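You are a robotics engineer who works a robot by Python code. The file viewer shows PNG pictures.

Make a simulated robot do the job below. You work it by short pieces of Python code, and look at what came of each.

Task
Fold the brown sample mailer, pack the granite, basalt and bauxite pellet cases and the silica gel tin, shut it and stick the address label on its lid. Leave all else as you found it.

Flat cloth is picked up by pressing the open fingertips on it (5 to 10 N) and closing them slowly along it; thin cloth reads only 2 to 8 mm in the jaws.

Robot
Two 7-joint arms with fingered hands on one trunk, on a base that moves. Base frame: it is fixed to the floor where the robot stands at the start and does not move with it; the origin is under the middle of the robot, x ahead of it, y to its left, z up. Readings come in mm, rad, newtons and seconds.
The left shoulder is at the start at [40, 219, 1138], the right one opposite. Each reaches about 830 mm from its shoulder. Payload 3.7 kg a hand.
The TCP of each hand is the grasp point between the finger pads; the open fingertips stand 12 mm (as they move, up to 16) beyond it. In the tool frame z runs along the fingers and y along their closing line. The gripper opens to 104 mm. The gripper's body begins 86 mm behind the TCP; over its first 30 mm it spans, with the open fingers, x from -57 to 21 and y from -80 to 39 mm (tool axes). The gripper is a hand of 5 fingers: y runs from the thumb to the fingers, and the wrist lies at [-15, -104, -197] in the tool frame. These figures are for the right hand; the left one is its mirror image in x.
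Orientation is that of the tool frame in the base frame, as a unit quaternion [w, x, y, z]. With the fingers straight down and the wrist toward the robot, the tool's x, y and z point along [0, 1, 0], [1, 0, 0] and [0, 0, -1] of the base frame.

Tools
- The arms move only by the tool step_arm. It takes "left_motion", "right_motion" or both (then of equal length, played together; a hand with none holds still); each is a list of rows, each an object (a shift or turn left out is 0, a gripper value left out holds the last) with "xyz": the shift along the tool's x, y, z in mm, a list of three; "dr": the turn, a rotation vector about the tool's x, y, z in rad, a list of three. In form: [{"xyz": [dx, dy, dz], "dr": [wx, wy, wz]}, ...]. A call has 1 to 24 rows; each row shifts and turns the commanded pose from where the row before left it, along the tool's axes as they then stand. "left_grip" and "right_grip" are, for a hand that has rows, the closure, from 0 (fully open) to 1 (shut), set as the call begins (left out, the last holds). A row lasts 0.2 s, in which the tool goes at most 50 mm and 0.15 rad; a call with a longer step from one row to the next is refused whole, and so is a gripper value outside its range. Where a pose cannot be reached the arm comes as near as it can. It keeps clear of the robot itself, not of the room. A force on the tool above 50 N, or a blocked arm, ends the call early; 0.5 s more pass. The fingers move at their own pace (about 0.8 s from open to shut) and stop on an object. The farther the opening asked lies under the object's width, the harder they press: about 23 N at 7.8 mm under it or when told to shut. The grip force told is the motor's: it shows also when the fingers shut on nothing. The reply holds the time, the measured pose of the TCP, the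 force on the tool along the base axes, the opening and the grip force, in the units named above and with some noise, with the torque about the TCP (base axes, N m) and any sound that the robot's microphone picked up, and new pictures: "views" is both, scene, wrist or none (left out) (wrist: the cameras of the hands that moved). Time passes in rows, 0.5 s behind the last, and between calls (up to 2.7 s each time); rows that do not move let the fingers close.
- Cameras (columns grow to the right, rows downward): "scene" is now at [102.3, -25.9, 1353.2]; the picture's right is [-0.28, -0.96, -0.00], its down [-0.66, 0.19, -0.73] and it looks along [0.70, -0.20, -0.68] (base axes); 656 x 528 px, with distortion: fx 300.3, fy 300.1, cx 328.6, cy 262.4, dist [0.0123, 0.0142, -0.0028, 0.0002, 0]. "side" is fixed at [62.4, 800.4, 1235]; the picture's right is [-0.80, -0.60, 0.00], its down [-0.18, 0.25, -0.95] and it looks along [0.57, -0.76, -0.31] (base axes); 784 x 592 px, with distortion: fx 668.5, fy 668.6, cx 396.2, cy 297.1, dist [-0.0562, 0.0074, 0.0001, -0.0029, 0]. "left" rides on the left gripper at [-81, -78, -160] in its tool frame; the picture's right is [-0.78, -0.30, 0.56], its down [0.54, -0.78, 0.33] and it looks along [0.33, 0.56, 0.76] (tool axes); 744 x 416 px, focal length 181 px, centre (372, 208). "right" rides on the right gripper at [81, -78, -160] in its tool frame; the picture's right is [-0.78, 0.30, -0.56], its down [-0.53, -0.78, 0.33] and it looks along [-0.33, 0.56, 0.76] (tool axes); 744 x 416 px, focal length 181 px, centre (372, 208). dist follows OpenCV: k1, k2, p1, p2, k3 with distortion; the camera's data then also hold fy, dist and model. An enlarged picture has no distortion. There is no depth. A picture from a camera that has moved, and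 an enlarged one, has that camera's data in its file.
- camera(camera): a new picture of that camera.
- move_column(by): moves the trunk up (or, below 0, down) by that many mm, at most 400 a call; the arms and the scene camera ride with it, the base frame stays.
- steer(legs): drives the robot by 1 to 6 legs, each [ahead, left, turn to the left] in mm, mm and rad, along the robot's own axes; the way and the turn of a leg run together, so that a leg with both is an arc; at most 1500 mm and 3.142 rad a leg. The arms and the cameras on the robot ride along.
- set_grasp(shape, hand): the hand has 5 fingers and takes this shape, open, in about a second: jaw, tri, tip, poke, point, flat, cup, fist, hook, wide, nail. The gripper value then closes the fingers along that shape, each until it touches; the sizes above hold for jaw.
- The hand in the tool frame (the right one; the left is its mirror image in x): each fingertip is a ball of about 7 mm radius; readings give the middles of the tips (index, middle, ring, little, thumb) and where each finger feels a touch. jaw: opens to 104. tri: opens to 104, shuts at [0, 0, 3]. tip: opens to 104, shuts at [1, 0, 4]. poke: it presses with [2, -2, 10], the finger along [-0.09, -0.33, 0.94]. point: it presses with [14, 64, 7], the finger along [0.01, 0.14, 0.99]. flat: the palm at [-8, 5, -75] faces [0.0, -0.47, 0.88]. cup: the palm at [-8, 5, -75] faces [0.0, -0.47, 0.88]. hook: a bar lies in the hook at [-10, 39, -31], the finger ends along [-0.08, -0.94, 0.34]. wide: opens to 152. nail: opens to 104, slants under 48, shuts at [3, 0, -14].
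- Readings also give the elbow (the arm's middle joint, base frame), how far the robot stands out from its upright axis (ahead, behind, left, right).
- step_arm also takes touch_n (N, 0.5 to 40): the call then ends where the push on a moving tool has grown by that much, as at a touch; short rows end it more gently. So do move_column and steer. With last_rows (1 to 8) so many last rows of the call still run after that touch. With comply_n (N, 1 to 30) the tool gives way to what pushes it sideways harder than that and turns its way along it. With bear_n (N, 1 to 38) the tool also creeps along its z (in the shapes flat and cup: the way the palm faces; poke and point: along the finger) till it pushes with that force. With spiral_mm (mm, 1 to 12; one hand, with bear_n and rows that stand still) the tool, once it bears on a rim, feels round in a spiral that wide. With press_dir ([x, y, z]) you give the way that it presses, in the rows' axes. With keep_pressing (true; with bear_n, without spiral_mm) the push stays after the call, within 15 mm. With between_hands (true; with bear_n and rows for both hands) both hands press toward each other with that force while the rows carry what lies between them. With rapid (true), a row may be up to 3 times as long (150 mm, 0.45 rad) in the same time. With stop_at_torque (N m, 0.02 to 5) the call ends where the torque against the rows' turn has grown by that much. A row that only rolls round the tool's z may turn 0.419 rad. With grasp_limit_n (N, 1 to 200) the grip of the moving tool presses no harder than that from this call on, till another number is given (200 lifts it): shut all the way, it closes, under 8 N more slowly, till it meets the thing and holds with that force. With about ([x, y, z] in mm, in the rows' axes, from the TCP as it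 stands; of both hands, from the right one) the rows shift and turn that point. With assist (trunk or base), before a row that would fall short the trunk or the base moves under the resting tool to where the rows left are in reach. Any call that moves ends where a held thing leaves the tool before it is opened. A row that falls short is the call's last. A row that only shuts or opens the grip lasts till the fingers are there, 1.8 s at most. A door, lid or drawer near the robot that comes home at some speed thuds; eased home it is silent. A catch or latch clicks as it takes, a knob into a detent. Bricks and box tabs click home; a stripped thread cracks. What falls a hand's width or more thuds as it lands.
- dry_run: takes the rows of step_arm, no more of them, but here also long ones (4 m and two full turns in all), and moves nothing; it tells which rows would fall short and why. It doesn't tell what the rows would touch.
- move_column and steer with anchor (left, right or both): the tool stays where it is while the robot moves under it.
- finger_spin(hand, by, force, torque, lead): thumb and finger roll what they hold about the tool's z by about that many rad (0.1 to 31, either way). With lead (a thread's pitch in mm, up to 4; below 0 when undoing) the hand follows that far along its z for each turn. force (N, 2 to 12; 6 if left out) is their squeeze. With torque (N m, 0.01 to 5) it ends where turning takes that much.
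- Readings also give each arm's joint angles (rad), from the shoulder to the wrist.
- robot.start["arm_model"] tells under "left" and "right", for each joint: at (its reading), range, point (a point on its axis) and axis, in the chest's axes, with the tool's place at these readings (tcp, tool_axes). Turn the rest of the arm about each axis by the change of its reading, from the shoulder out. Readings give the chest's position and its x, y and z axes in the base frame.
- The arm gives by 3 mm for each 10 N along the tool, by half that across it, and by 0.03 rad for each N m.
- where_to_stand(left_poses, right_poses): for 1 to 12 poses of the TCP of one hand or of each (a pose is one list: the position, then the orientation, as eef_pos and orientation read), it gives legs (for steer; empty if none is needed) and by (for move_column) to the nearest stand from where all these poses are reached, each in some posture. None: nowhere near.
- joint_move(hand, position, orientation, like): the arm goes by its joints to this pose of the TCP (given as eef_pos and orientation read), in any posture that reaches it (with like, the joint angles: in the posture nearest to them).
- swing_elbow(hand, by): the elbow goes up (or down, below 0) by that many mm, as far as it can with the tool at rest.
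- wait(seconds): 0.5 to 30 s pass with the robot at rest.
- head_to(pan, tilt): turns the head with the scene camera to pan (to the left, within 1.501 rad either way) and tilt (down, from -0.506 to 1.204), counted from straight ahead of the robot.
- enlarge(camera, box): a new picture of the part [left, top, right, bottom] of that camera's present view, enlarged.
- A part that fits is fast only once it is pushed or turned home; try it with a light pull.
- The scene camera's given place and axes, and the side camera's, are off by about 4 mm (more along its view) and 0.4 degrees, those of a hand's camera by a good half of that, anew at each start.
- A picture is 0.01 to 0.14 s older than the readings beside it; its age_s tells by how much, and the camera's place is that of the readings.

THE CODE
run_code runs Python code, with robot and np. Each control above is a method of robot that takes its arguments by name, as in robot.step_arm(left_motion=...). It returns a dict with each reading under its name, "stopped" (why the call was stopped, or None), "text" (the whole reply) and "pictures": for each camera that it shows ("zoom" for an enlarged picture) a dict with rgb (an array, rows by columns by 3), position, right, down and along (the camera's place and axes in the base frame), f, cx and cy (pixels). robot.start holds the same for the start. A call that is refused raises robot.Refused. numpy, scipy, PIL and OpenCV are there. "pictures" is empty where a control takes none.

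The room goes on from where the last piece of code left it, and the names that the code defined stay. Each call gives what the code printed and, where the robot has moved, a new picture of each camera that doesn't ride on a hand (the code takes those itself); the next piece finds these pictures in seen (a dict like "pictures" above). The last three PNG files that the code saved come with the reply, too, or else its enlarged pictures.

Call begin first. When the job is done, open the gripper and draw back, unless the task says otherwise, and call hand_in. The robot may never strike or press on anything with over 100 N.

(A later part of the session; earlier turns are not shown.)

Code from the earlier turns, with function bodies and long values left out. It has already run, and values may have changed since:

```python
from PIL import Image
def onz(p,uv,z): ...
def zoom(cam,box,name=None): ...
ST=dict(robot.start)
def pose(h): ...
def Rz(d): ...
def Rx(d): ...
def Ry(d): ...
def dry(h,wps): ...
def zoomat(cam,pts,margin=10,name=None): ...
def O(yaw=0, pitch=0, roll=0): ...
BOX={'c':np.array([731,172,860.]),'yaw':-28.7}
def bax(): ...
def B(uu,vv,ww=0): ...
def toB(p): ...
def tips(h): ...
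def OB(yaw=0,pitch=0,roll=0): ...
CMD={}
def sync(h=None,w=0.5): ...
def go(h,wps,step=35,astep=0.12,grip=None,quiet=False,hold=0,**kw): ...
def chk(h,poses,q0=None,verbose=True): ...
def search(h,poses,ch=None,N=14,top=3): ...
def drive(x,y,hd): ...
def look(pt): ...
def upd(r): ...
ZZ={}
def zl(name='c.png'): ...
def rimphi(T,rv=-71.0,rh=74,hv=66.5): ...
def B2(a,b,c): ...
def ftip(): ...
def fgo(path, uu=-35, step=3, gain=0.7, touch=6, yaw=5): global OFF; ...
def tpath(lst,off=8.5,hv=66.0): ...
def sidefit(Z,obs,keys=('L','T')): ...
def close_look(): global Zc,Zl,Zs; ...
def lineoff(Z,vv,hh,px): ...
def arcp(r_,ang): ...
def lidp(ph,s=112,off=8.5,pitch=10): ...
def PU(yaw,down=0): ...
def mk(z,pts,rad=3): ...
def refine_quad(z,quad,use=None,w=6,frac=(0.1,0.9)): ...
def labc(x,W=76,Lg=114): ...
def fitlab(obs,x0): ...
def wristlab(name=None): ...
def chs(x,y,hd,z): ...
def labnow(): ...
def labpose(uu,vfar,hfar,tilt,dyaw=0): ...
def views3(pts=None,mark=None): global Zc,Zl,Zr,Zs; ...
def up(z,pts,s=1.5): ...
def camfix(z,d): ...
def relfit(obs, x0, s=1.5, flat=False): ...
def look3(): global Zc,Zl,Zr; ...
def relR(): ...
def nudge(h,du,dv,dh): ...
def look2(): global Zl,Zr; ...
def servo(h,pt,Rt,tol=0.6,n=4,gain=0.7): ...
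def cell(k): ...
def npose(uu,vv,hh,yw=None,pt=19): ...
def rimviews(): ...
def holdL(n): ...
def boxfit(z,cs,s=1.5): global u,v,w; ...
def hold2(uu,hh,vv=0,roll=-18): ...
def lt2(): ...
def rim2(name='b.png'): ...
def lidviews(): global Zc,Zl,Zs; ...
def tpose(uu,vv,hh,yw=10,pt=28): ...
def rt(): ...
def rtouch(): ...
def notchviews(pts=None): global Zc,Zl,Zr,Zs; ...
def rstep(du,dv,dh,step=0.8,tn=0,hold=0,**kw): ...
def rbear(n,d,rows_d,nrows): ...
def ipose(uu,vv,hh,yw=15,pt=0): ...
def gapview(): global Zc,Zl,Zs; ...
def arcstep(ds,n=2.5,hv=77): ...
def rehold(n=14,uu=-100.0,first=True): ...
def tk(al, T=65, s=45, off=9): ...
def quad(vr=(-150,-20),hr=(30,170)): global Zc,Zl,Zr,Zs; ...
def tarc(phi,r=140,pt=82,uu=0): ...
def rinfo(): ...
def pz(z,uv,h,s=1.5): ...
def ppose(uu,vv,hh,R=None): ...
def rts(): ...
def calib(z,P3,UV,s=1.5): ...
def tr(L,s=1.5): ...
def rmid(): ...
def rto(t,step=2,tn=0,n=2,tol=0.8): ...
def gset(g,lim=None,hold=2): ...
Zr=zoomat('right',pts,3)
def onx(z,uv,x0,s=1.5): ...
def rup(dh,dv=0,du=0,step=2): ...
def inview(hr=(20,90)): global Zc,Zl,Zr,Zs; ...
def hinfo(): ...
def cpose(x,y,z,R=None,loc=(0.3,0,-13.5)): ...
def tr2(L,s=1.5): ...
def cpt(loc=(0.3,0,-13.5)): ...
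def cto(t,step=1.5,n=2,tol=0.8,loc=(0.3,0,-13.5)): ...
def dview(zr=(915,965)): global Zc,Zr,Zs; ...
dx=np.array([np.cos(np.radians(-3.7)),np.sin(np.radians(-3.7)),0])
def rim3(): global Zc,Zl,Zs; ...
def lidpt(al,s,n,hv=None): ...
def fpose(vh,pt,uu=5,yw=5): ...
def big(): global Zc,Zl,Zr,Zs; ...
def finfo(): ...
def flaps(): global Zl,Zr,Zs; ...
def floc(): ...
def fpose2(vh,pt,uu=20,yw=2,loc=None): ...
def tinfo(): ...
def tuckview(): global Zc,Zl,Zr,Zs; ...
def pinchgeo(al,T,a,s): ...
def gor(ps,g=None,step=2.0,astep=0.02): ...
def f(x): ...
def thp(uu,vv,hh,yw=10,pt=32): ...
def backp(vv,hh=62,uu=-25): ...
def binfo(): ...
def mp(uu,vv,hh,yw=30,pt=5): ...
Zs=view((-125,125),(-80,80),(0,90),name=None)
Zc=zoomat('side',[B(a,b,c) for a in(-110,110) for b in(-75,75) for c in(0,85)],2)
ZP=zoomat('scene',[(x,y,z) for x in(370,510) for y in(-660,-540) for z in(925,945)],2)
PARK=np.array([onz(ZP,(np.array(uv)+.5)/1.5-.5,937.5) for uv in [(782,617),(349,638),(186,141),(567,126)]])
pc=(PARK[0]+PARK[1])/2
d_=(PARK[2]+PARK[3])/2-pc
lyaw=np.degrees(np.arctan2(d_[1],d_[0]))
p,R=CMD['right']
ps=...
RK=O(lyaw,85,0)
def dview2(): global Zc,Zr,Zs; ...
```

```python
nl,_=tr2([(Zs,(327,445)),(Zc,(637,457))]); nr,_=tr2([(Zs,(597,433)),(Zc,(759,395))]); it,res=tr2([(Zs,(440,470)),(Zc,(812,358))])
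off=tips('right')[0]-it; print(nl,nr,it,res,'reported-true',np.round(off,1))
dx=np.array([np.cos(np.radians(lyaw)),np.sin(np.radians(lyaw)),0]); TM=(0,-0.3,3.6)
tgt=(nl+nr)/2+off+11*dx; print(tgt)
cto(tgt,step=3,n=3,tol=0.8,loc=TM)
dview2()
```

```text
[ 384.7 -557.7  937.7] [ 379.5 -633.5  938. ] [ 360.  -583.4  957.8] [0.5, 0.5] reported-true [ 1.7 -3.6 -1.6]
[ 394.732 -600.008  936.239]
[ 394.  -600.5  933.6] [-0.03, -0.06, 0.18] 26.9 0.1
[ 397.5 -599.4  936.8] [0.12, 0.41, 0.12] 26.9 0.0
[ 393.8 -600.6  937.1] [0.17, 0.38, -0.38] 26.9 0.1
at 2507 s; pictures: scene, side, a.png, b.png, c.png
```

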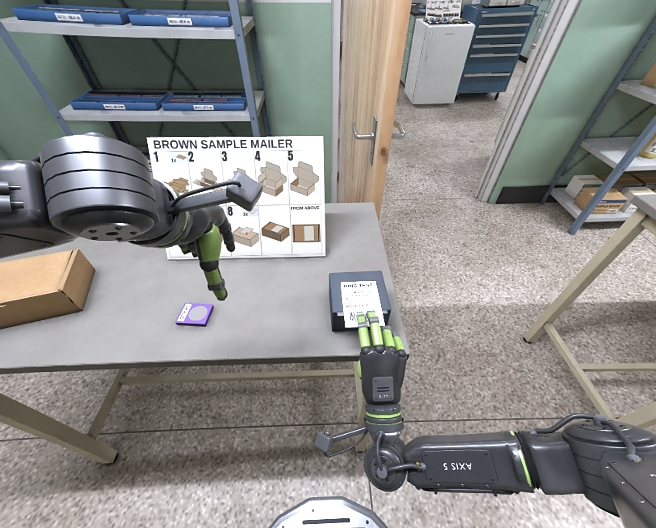

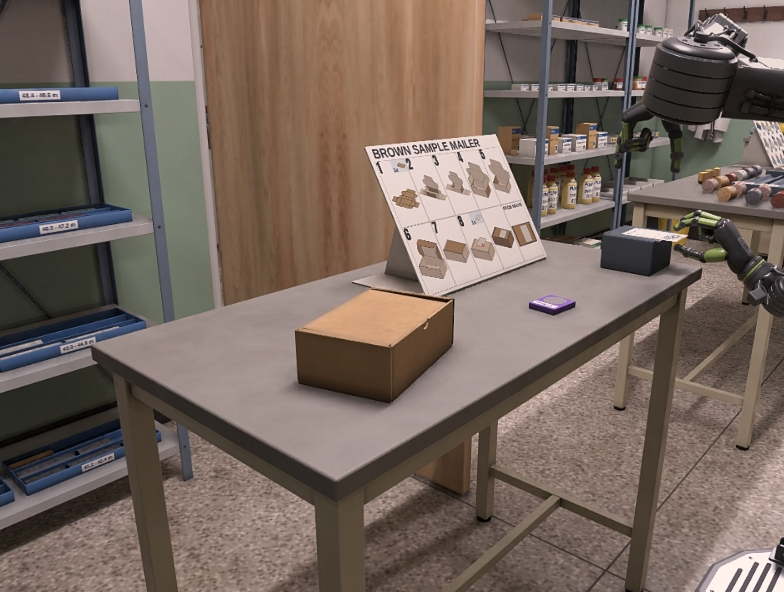

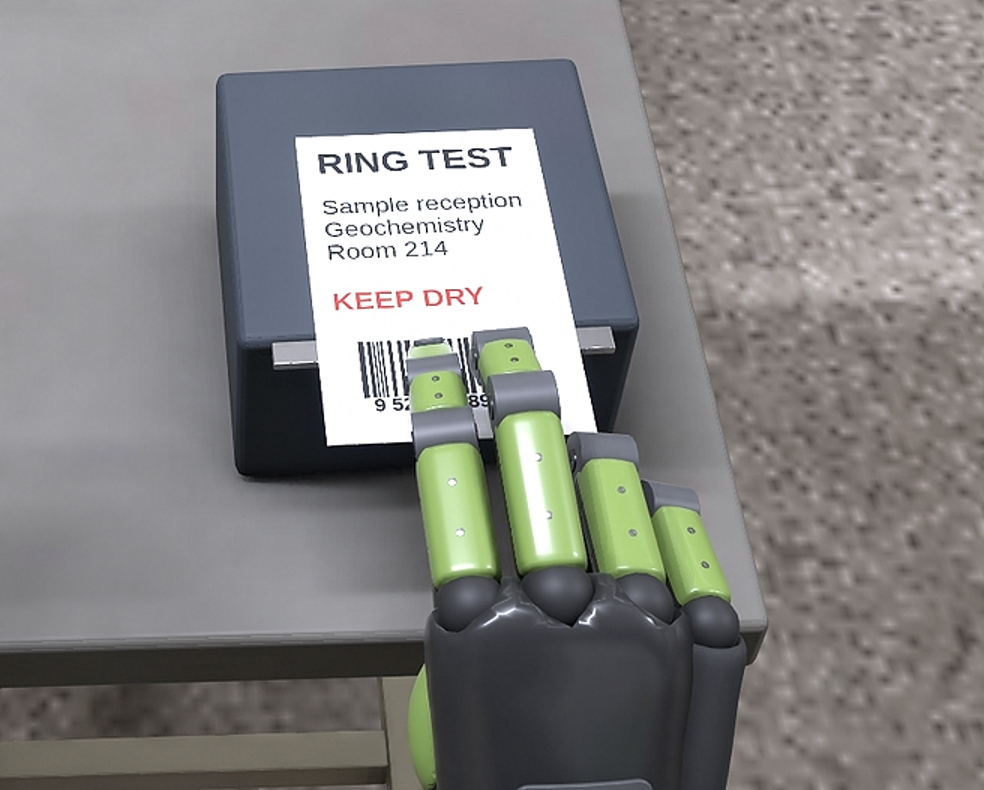

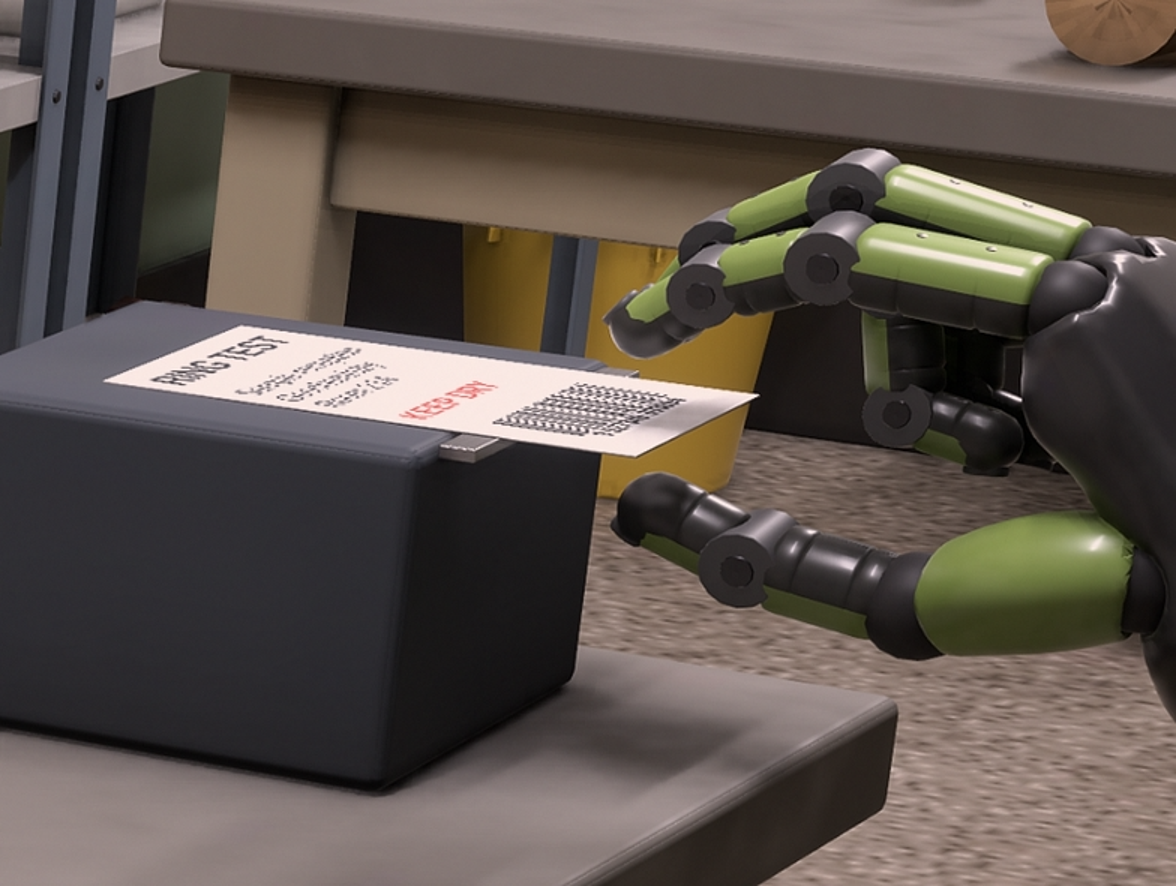

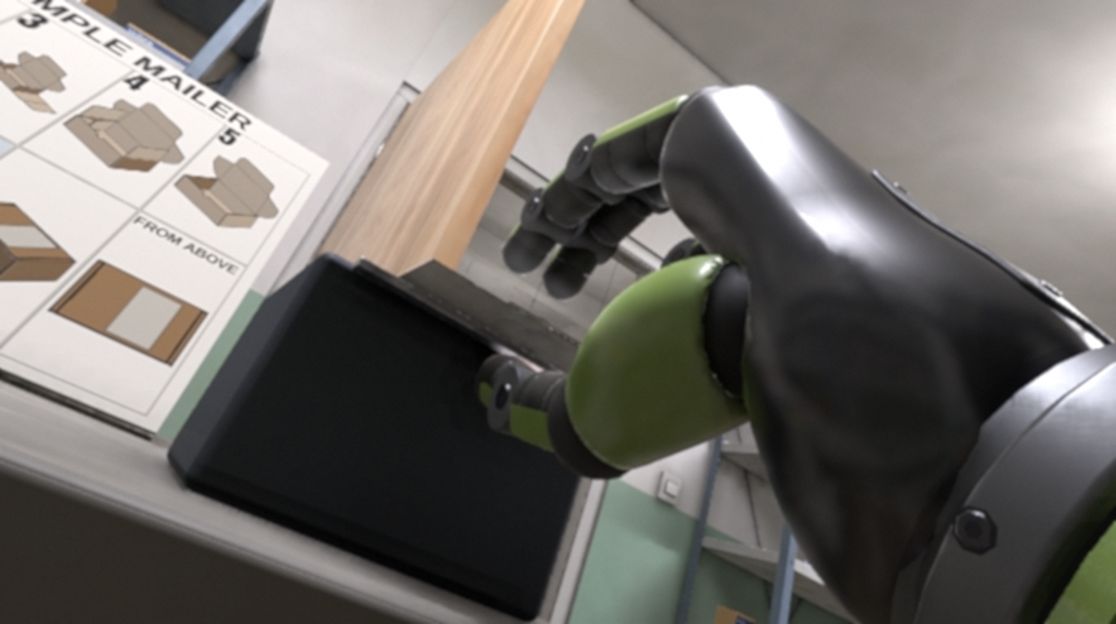

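```python
p,R=CMD['right']; go('right',(p+1.5*dx+[0,0,1.0],R),step=1,quiet=True,hold=1); print(np.round(cpt(TM),1))
def gs(g,lim=None,hold=2):
    a={} if lim is None else dict(grasp_limit_n=lim)
    ST.pop('right_touch',None)
    r=go('right',[(None,None)],grip=g,hold=hold,quiet=True,**a)
    print('grip',g,'gap',ST['right_finger_gap'],'gf',ST['right_grasp_force'],[ST['right_fingertips'][i] for i in(0,1,4)],ST.get('right_touch'),r['stopped'])
gs(0.85,4); gs(0.93,4); gs(1.0,4,hold=5)
p,R=CMD['right']
go('right',(p+[-2,0,14],R),step=2,quiet=True); go('right',(p+[-4,0,45],R),step=6,quiet=True); sync('right'); hinfo()
def dview2(zr=(890,975)):
    global Zs,Zc,Zr
    pts=[(x,y,z) for x in(330,505) for y in(-650,-550) for z in zr]
    Zs,Zc,Zr=[zoomat(c,pts,2) for c in('scene','side','right')]
    up(Zs,[]).save('a.png'); up(Zc,[]).save('b.png'); up(Zr,[]).save('c.png')
dview2((935,1015)); print(np.round(tips('right')[[0,1,4]],1))
```

```text
[ 395.5 -600.6  937.5]
grip 0.85 gap 14.1 gf 0.0 [[9.2, 14.7, 3.5], [-8.9, 15.0, 4.2], [0.3, -14.5, 2.4]] None None
grip 0.93 gap 6.4 gf 0.0 [[8.8, 10.6, 2.9], [-8.5, 10.9, 3.9], [-0.3, -11.5, 3.0]] None None
grip 1.0 gap 0.0 gf 4.4 [[9.0, 3.0, 3.5], [-7.8, 5.0, 2.4], [0.0, -7.9, 3.1]] [[8.3, -1.3, 3.8], [-9.3, -0.9, 4.2], None, None, [-0.2, -2.3, 2.2]] None
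gap 0.0 gf 3.9 [[8.0, -2.3, 3.6], [-9.2, -0.5, 4.0], None, None, [1.1, -1.7, 4.3]]
[[ 392.8 -591.9  984.2]
 [ 390.5 -609.3  986.2]
 [ 391.6 -599.2  973.3]]
at 2516 s; pictures: scene, side, a.png, b.png, c.png
```

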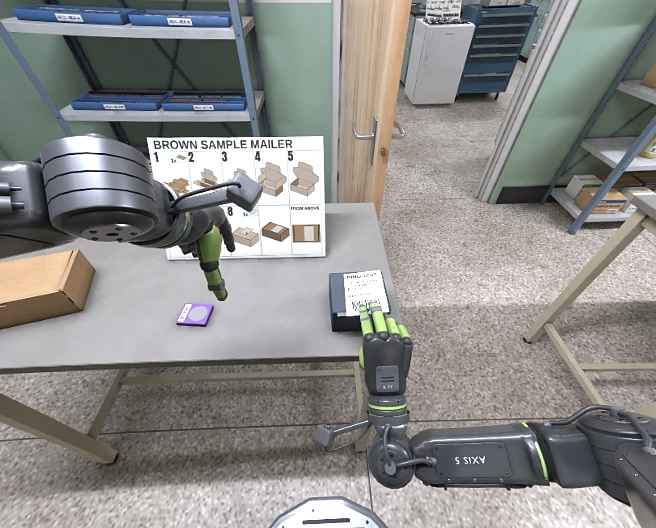

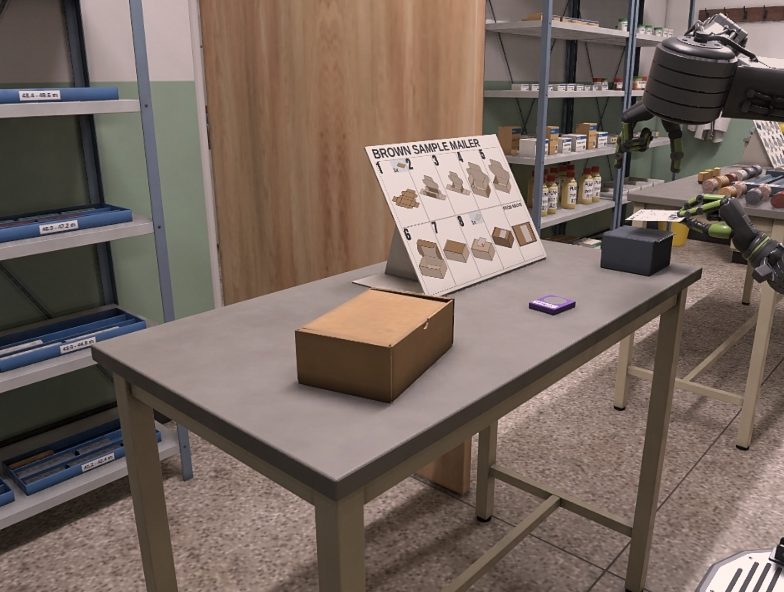

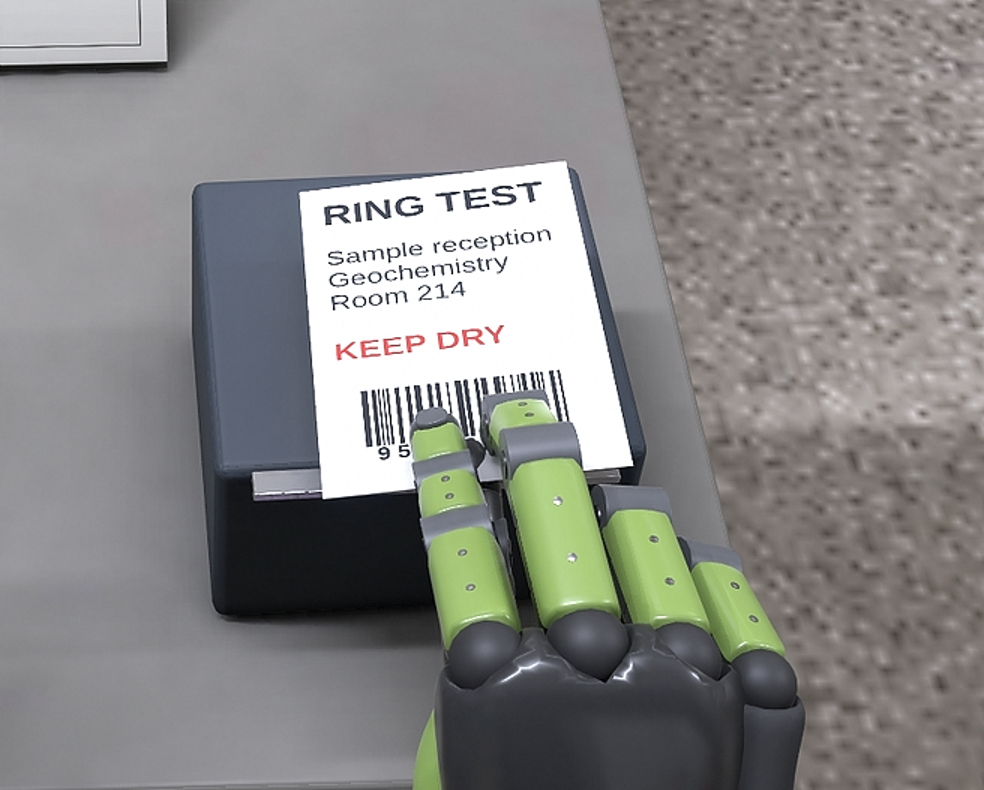

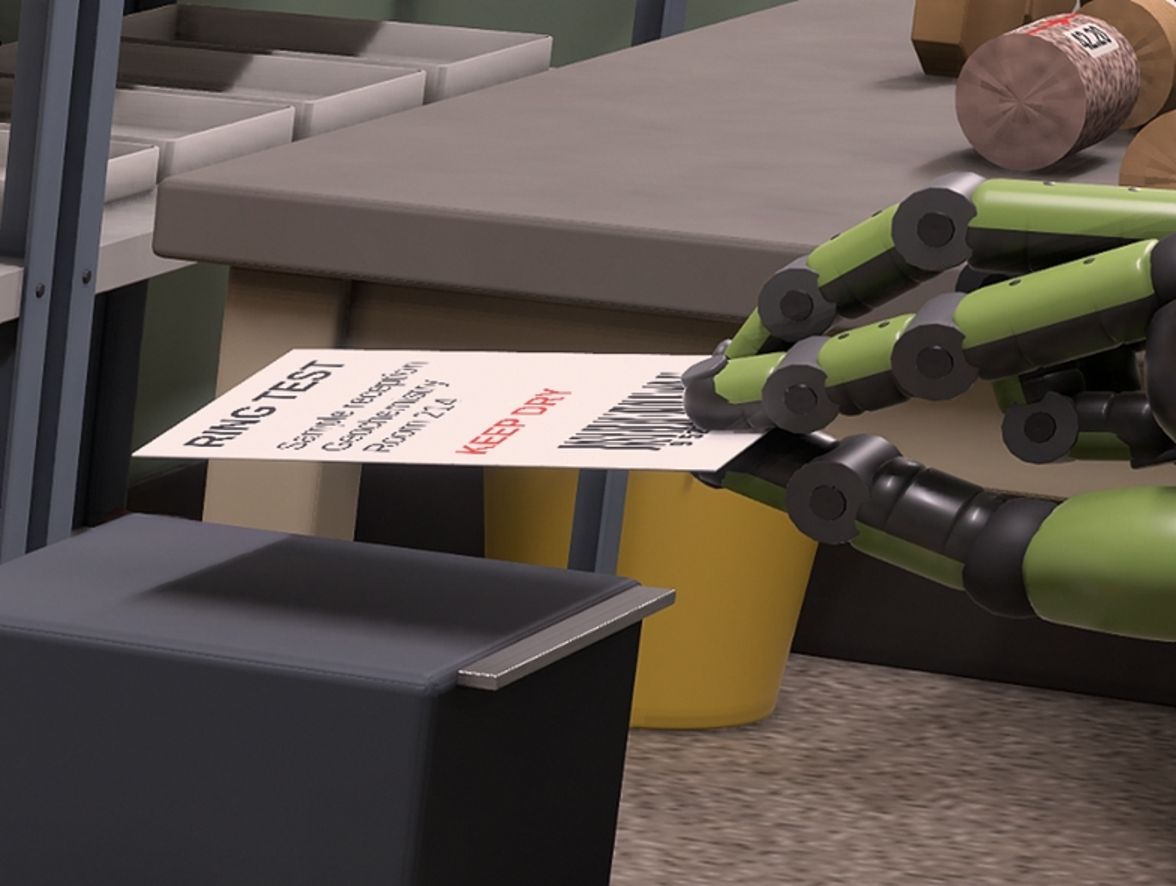

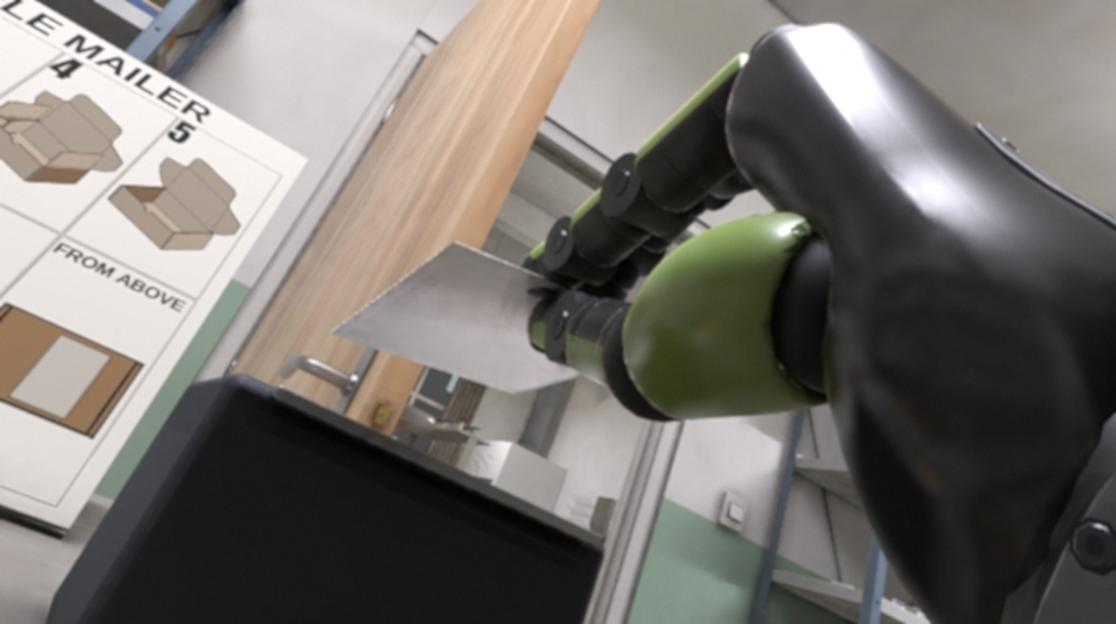

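```python
sync()
print(pose('right')[0])
chk('right',[((400,-601,1050),O(-4,78)),((470,-607,1060),O(0,72))])
r=go('right',[((400,-601,1050),O(-4,78)),((470,-607,1060),O(0,72))],step=8,astep=0.02,hold=1)
hinfo()
look((520,-600,1040))
z=zoomat('scene',[np.array([400,-680,980]),np.array([620,-520,1100]),np.array([400,-520,1100]),np.array([620,-680,980])],10,'a.png')
```

```text
[ 387.4 -599.7  981. ]
[ 400 -601 1050] e=0.000 [ 0.69  0.66 -1.58  2.2  -1.33 -1.56  1.62] elbow [ 143. -890. 1015.]
[ 470 -607 1060] e=0.000 [ 0.83  0.7  -1.49  2.13 -1.04 -1.36  1.69] elbow [ 166. -902. 1048.]
R p=[ 470.5 -609.3 1061.1] F=[ 0.1 -0.2  0.6] gap=0.0 gf=3.9 |  right_touch: [[8.2, -1.3, 4.1], [-9.2, 0.8, 4.0], -, -, [0.8, -0.9, 4.3]]
     err [ 0.5 -2.3  1.1] 0.4
gap 0.0 gf 3.9 [[8.2, -1.3, 4.1], [-9.2, 0.8, 4.0], None, None, [0.8, -0.9, 4.3]]
at 2522 s; pictures: scene, side, a.png
```

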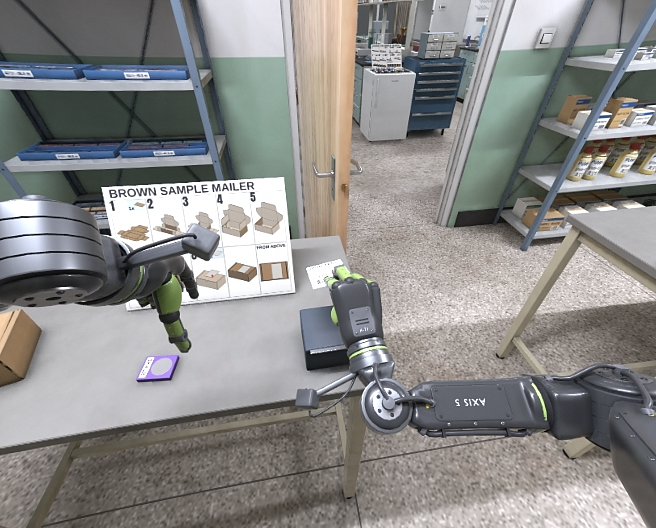

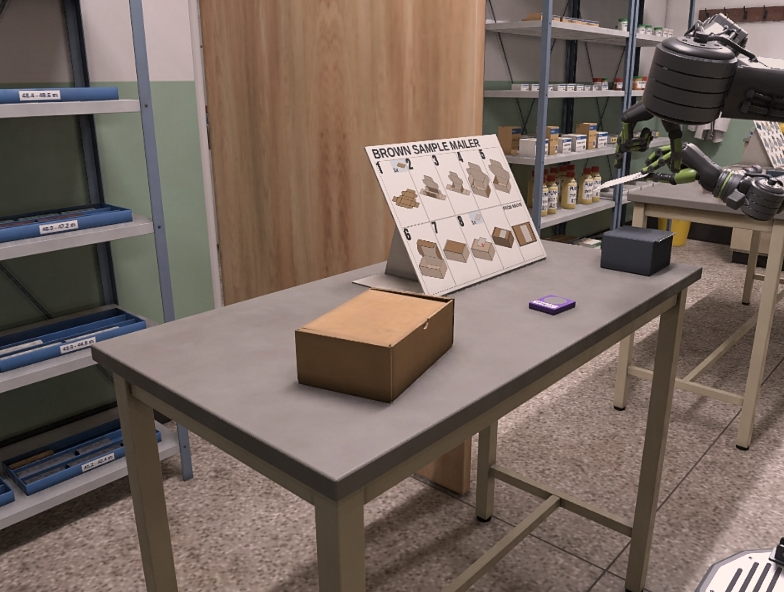

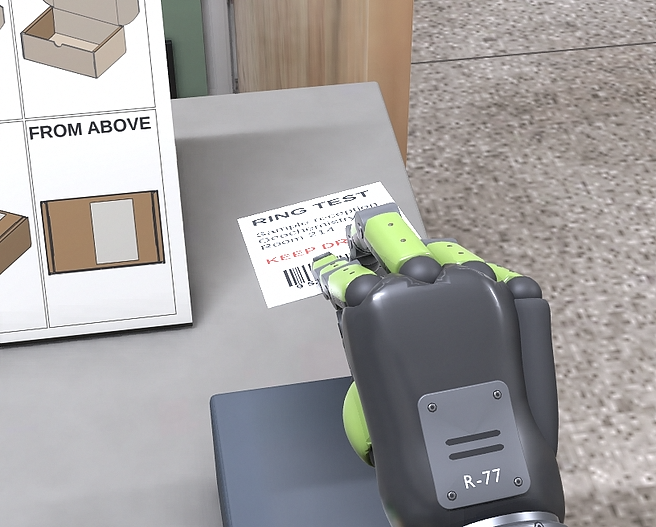

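```python
drive(-16,-330,-5); hinfo()
drive(-16,215,-5); hinfo()
look(B(0,-20,90))
print(pose('right')[0],pose('left')[0],toB(pose('right')[0]),toB(pose('left')[0]))
```

```text
L p=[ 425.2 -224.7 1103. ] F=[ 0.2 -0.5 -0.5] gap=80.8 gf=0.0 | R p=[ 486.7 -455.7 1062.2] F=[ 0.3  0.1 -0.5] gap=0.0 gf=4.0 |  right_touch: [[7.4, -1.2, 3.9], [-9.4, -0.2, 3.7], -, -, [-0.4, -1.3, 3.5]]
[-11.3, -325.0, -0.084] [-10.3, -324.7, 1215.5] [525.0, 303.0, 514.0, 471.0]
gap 0.0 gf 4.0 [[7.2, -1.0, 3.7], [-9.2, 0.7, 4.0], None, None, [-0.5, -0.8, 4.1]]
L p=[ 418.5  325.8 1102.6] F=[-0.3 -0.2 -0.5] gap=80.8 gf=0.1 | R p=[ 482.1   95.2 1062.3] F=[-0.2  0.  -0.7] gap=0.0 gf=4.3 |  right_touch: [[7.6, -1.6, 3.9], [-8.8, 0.3, 4.0], -, -, [1.0, -1.5, 3.9]]
[-17.2, 221.7, -0.08] [-15.8, 222.1, 1216.7] [525.0, 303.0, 510.0, 474.0]
gap 0.0 gf 4.4 [[7.9, -2.0, 3.9], [-9.7, 0.4, 4.3], None, None, [1.0, -2.7, 3.8]]
[ 482.4   97.3 1061.6] [ 418.6  326.6 1101.5] [   9.941 -116.275  201.6  ] [-227.396 -134.159  241.5  ]
at 2529 s; pictures: scene, side
```

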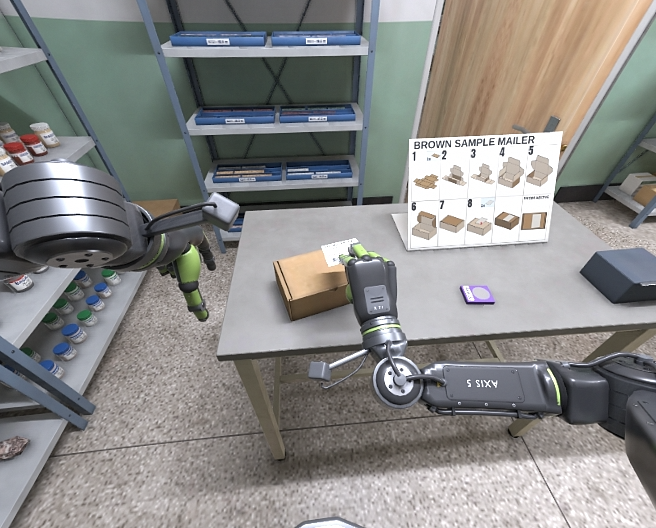

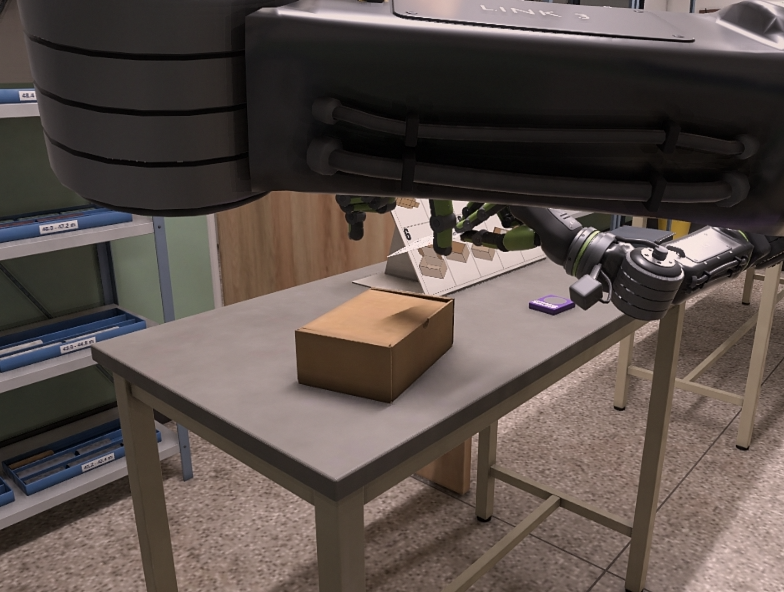

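```python
z=zoom('scene',[460,190,555,250],'a.png')
print('placing poses')
q=chk('right',[(B2(20,-48,150),OB(0,72)),(B2(20,-48,112),OB(0,70)),(B2(20,-48,90),OB(0,45)),(B2(20,-80,90),OB(0,45)),(B2(20,-100,150),OB(0,45))])
print('left'); print(ST['left_joint angles'])
chk('left',[(B(-150,-20,170),OB(0,0,-22))])
dry('right',[(B2(20,-48,150),OB(0,72)),(B2(20,-48,112),OB(0,70)),(B2(20,-48,90),OB(0,45))])
```

```text
placing poses
[ 552.   98. 1010.] e=0.000 [ 0.89  0.69 -1.52  1.78 -1.18 -1.05  2.11] elbow [ 192. -198. 1058.]
[552.  98. 972.] e=0.000 [ 0.85  0.66 -1.55  1.7  -1.22 -1.05  2.17] elbow [ 190. -190. 1046.]
[552.  98. 950.] e=0.001 [ 0.99  0.72 -1.53  1.86 -0.49 -0.9   1.71] elbow [ 202. -206. 1082.]
[521.  92. 950.] e=0.000 [ 0.96  0.78 -1.54  1.97 -0.53 -0.95  1.71] elbow [ 186. -220. 1082.]
[ 501.   88. 1010.] e=0.000 [ 1.06  0.86 -1.51  2.16 -0.35 -1.03  1.59] elbow [ 183. -237. 1111.]
left
[1.655, 0.845, -1.342, 2.262, 1.166, -1.618, 1.461]
[ 546.  273. 1030.] e=0.000 [ 1.41  0.69 -1.4   1.86  0.85 -1.26  1.62] elbow [ 310.  607. 1180.]
every row is in reach
right fingertips at the last pose, as now bent (base frame): [[555.0, 107.0, 949.0], [560.0, 91.0, 952.0], [510.0, 63.0, 991.0], [507.0, 50.0, 993.0], [549.0, 96.0, 943.0]]
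at 2529 s; pictures: scene, side, a.png
```

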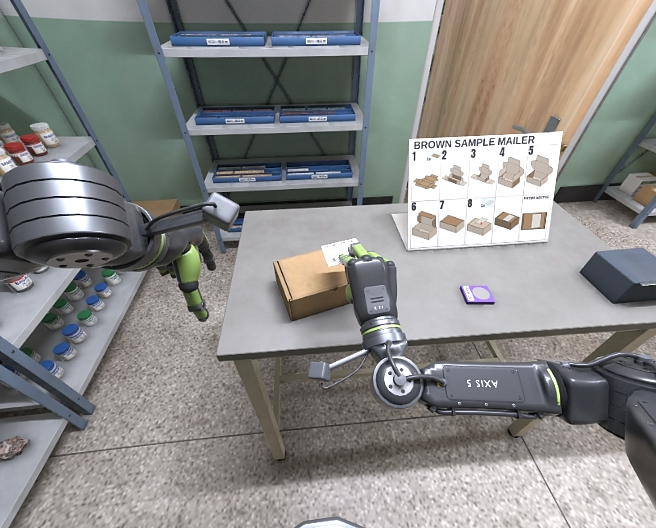

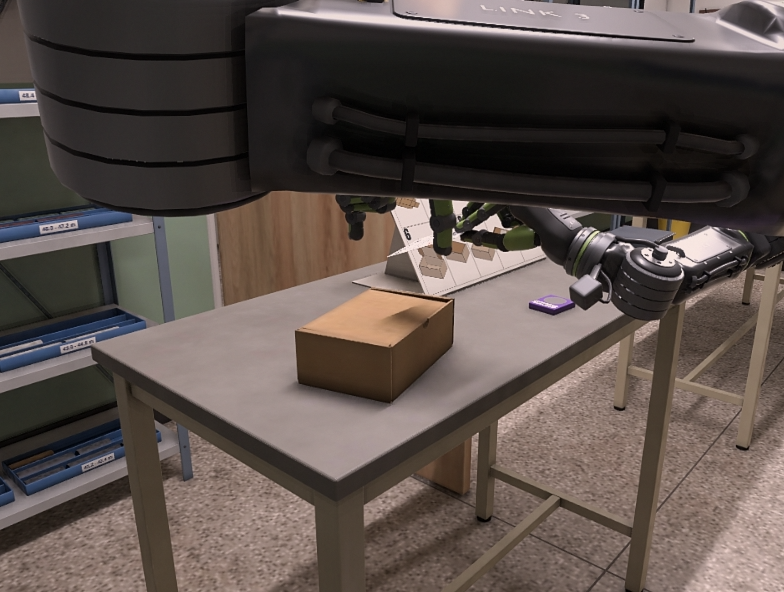

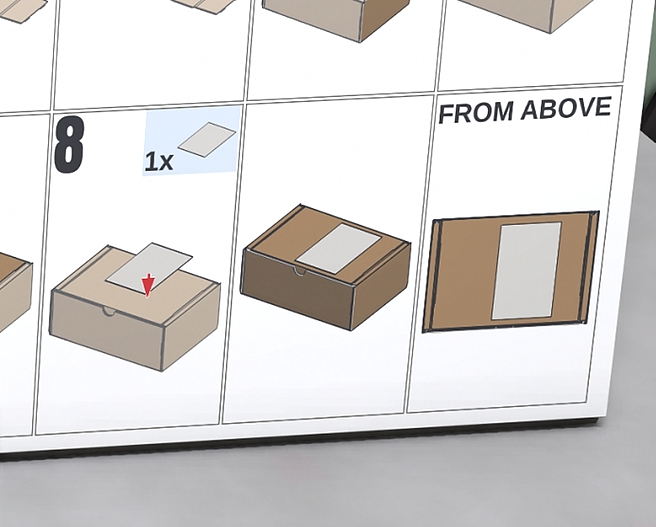

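```python
go('left',[(B(-200,-40,220),OB(0,0,-15)),(B(-150,-20,160),OB(0,0,-22))],step=20,astep=0.06)
r=go('right',[(B2(20,-52,135),OB(0,72))],step=6,astep=0.02,hold=1); hinfo()
upd(robot.wait(seconds=0.7))
print(toB(pose('right')[0]))
pts=[B(a,b,c) for a in(-110,110) for b in(-75,75) for c in(70,140)]
Z1=zoomat('left',pts,4); Z2=zoomat('scene',pts,4); Z3=zoomat('side',pts,4)
for z,n in((Z1,'a.png'),(Z2,'b.png'),(Z3,'c.png')):
    I=Image.fromarray(np.asarray(z['rgb']).astype(np.uint8)); I.resize((int(I.width*1.5),int(I.height*1.5)),Image.BICUBIC).save(n)
```

```text
L p=[ 546.7  272.2 1023.1] F=[ 0.2 -0.3 -0.2] gap=80.8 gf=0.0 |  right_touch: [[8.0, -2.7, 3.6], [-9.4, 0.2, 3.4], -, -, [1.4, -3.0, 4.2]]
     err [ 1.  -0.7  3.1] 0.3
R p=[547.7  94.9 996.2] F=[-0.5 -0.2  0. ] gap=0.0 gf=4.5 |  right_touch: [[8.4, -1.7, 4.2], [-8.2, -0.4, 3.9], -, -, [1.3, -0.3, 4.3]]
     err [-0.8 -2.2  1.2] 0.5
gap 0.0 gf 4.5 [[8.4, -1.7, 4.2], [-8.2, -0.4, 3.9], None, None, [1.3, -0.3, 4.3]]
[ 25.121 -52.714 136.2  ]
at 2537 s; pictures: scene, side, a.png, b.png, c.png
```

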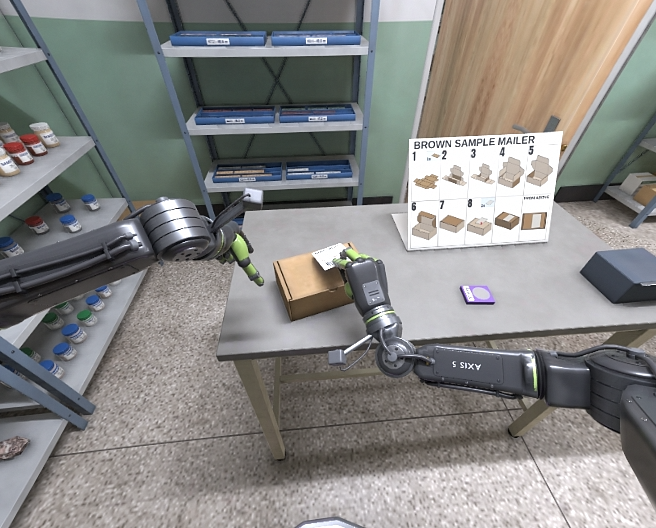

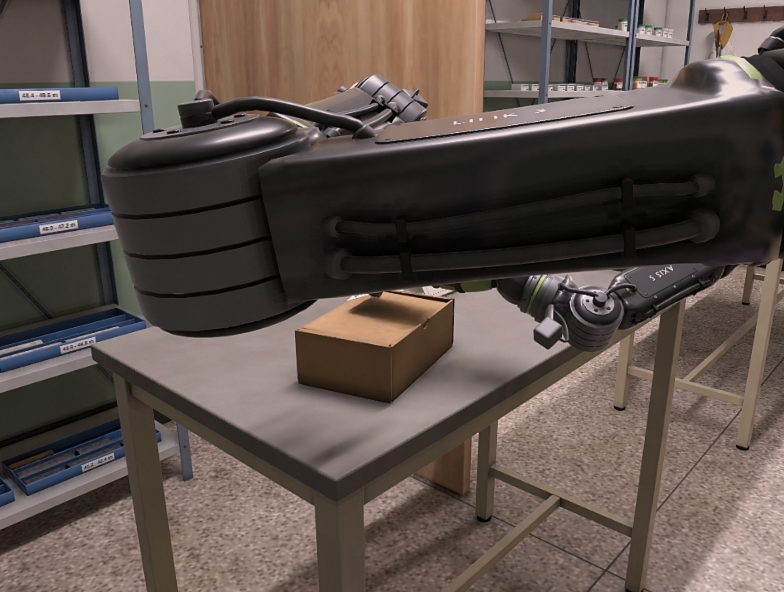

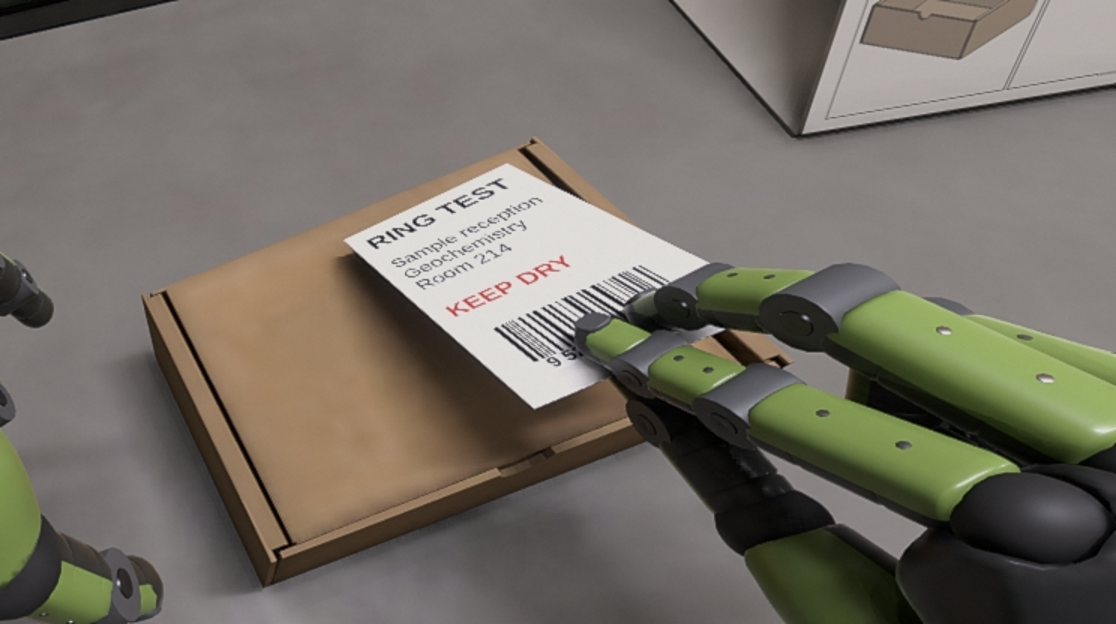

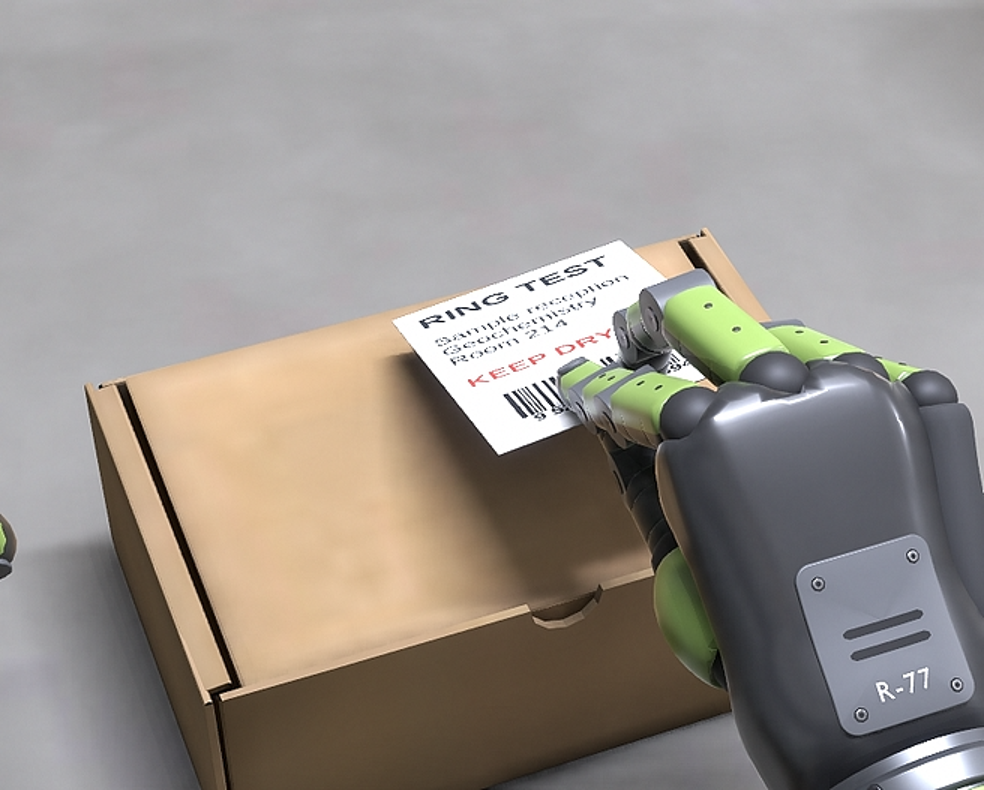

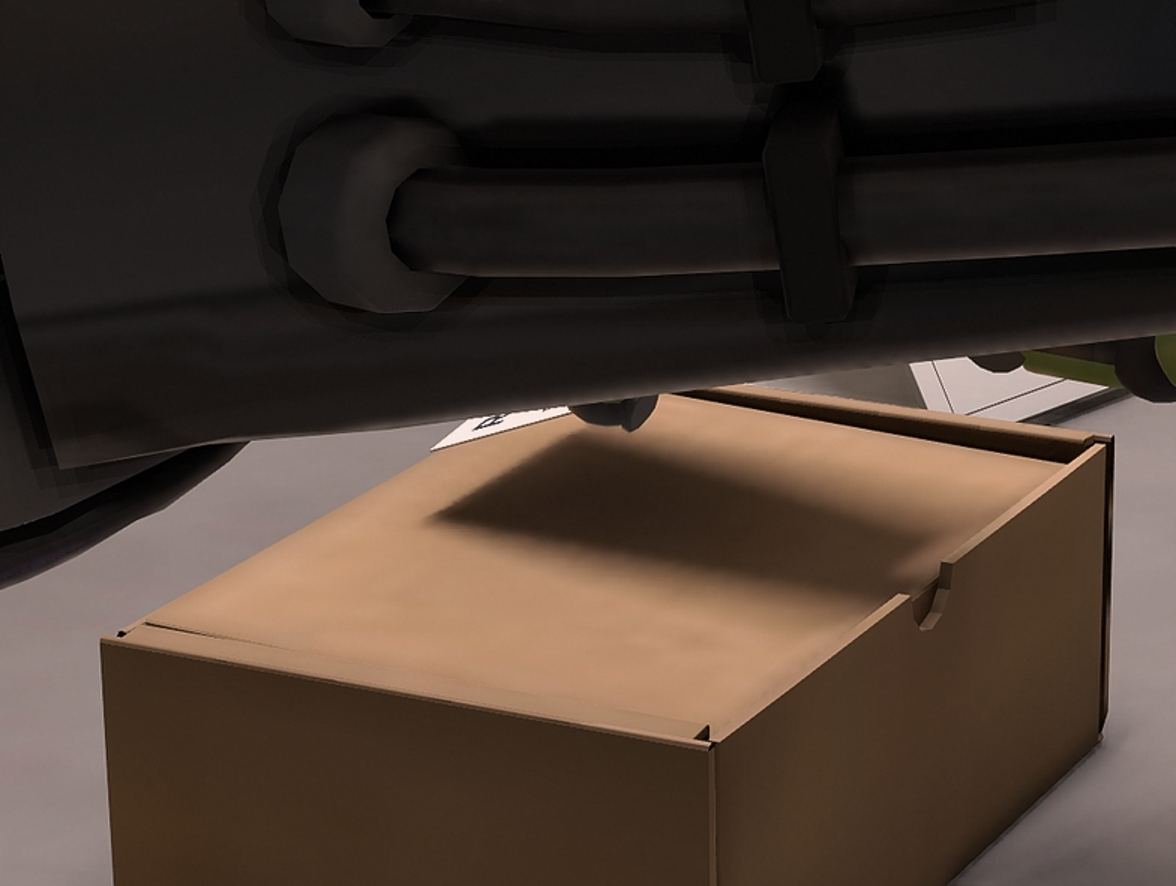

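```python
obs=[(Z1,{'BL':(142,296),'FL':(273,558),'BR':(535,138),'FR':(791,361)},{2:(344,238),3:(508,164),1:(533,409)}),
     (Z2,{'BL':(85,386),'FL':(206,704),'BR':(707,229)},{2:(392,320),3:(621,240),1:(497,455)}),
     (Z3,{'BL':(101,640),'FL':(712,747),'FR':(1113,436)},{2:(431,450)})]
x,C,zs=relfit(obs,[20,-58,135,0,18,0])
print('tips',np.round([toB(t) for t in tips('right')],1)[[0,1,4]])
print(toB(pose('right')[0]))
```

```text
x [ 18.9 -62.2 137.9  -3.3  21.1  -7.8] rms 0.5 max 1.4
[[ 56.6 -62.5 142.7]
 [-18.8 -61.8 133.1]
 [-12.6  44.3  92.1]
 [ 62.8  43.6 101.7]]
far centre [25.1 44.  96.9]
tips [[ 16.5 -48.2 138. ]
 [ 33.1 -46.6 140.2]
 [ 25.  -51.4 128.7]]
[ 25.121 -52.714 136.2  ]
at 2537 s; pictures: none, as the robot has not moved
```

```python
OFF=np.array([4.9,0.9,1.0])
def offv(): 
    u_,v_,w_=bax(); return OFF[0]*u_+OFF[1]*v_+OFF[2]*w_
def LR(dy,t,r): return Rz(BOX['yaw']+dy)@Ry(t)@Rx(r)
def grabrel(x):
    p,R=pose('right'); global LREL
    LREL=(R.T@(B(*x[:3])-(p-offv())),R.T@LR(*x[3:6])); print('label in tool',np.round(LREL[0],1)); print(np.round(LREL[1],3))
grabrel(x)
def labpose(uf,vf,hf,tilt):
    Rl=LR(0,tilt,0); near=B(uf,vf,hf)-Rl@np.array([114,0,0.]); R=Rl@LREL[1].T
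    return (near-R@LREL[0]+offv(),R)
ps=labpose(20,58,84,21); print(toB(ps[0])); chk('right',[ps])
gor(ps,step=2.5,astep=0.015); upd(robot.wait(seconds=0.7)); hinfo()
print(toB(pose('right')[0]))
def shots(h=(70,125),cams=('left','scene','side')):
    global ZZ
    pts=[B(a,b,c) for a in(-110,110) for b in(-75,75) for c in h]
    ZZ=[zoomat(c,pts,4) for c in cams]
    for z,n in zip(ZZ,('a.png','b.png','c.png')):
        I=Image.fromarray(np.asarray(z['rgb']).astype(np.uint8)); I.resize((int(I.width*1.5),int(I.height*1.5)),Image.BICUBIC).save(n)
upd(robot.swing_elbow(hand='left',by=40)); sync('left'); print(ST['left_elbow'])
shots()
```

```text
label in tool [ 1.2 -0.1 -9. ]
[[-0.046  0.992  0.121]
 [-0.05  -0.123  0.991]
 [ 0.998  0.04   0.056]]
[ 25.751 -38.937 123.025]
[561.  97. 983.] e=0.000 [ 0.85  0.64 -1.52  1.67 -1.22 -1.08  2.29] elbow [ 193. -185. 1042.]
gap 0.0 gf 3.9 [[7.6, -1.5, 3.6], [-8.7, 0.5, 4.4], None, None, [1.5, -1.8, 3.5]]
[ 26.457 -38.808 123.7  ]
[308.4, 607.5, 1220.7]
at 2542 s; pictures: scene, side, a.png, b.png, c.png
```

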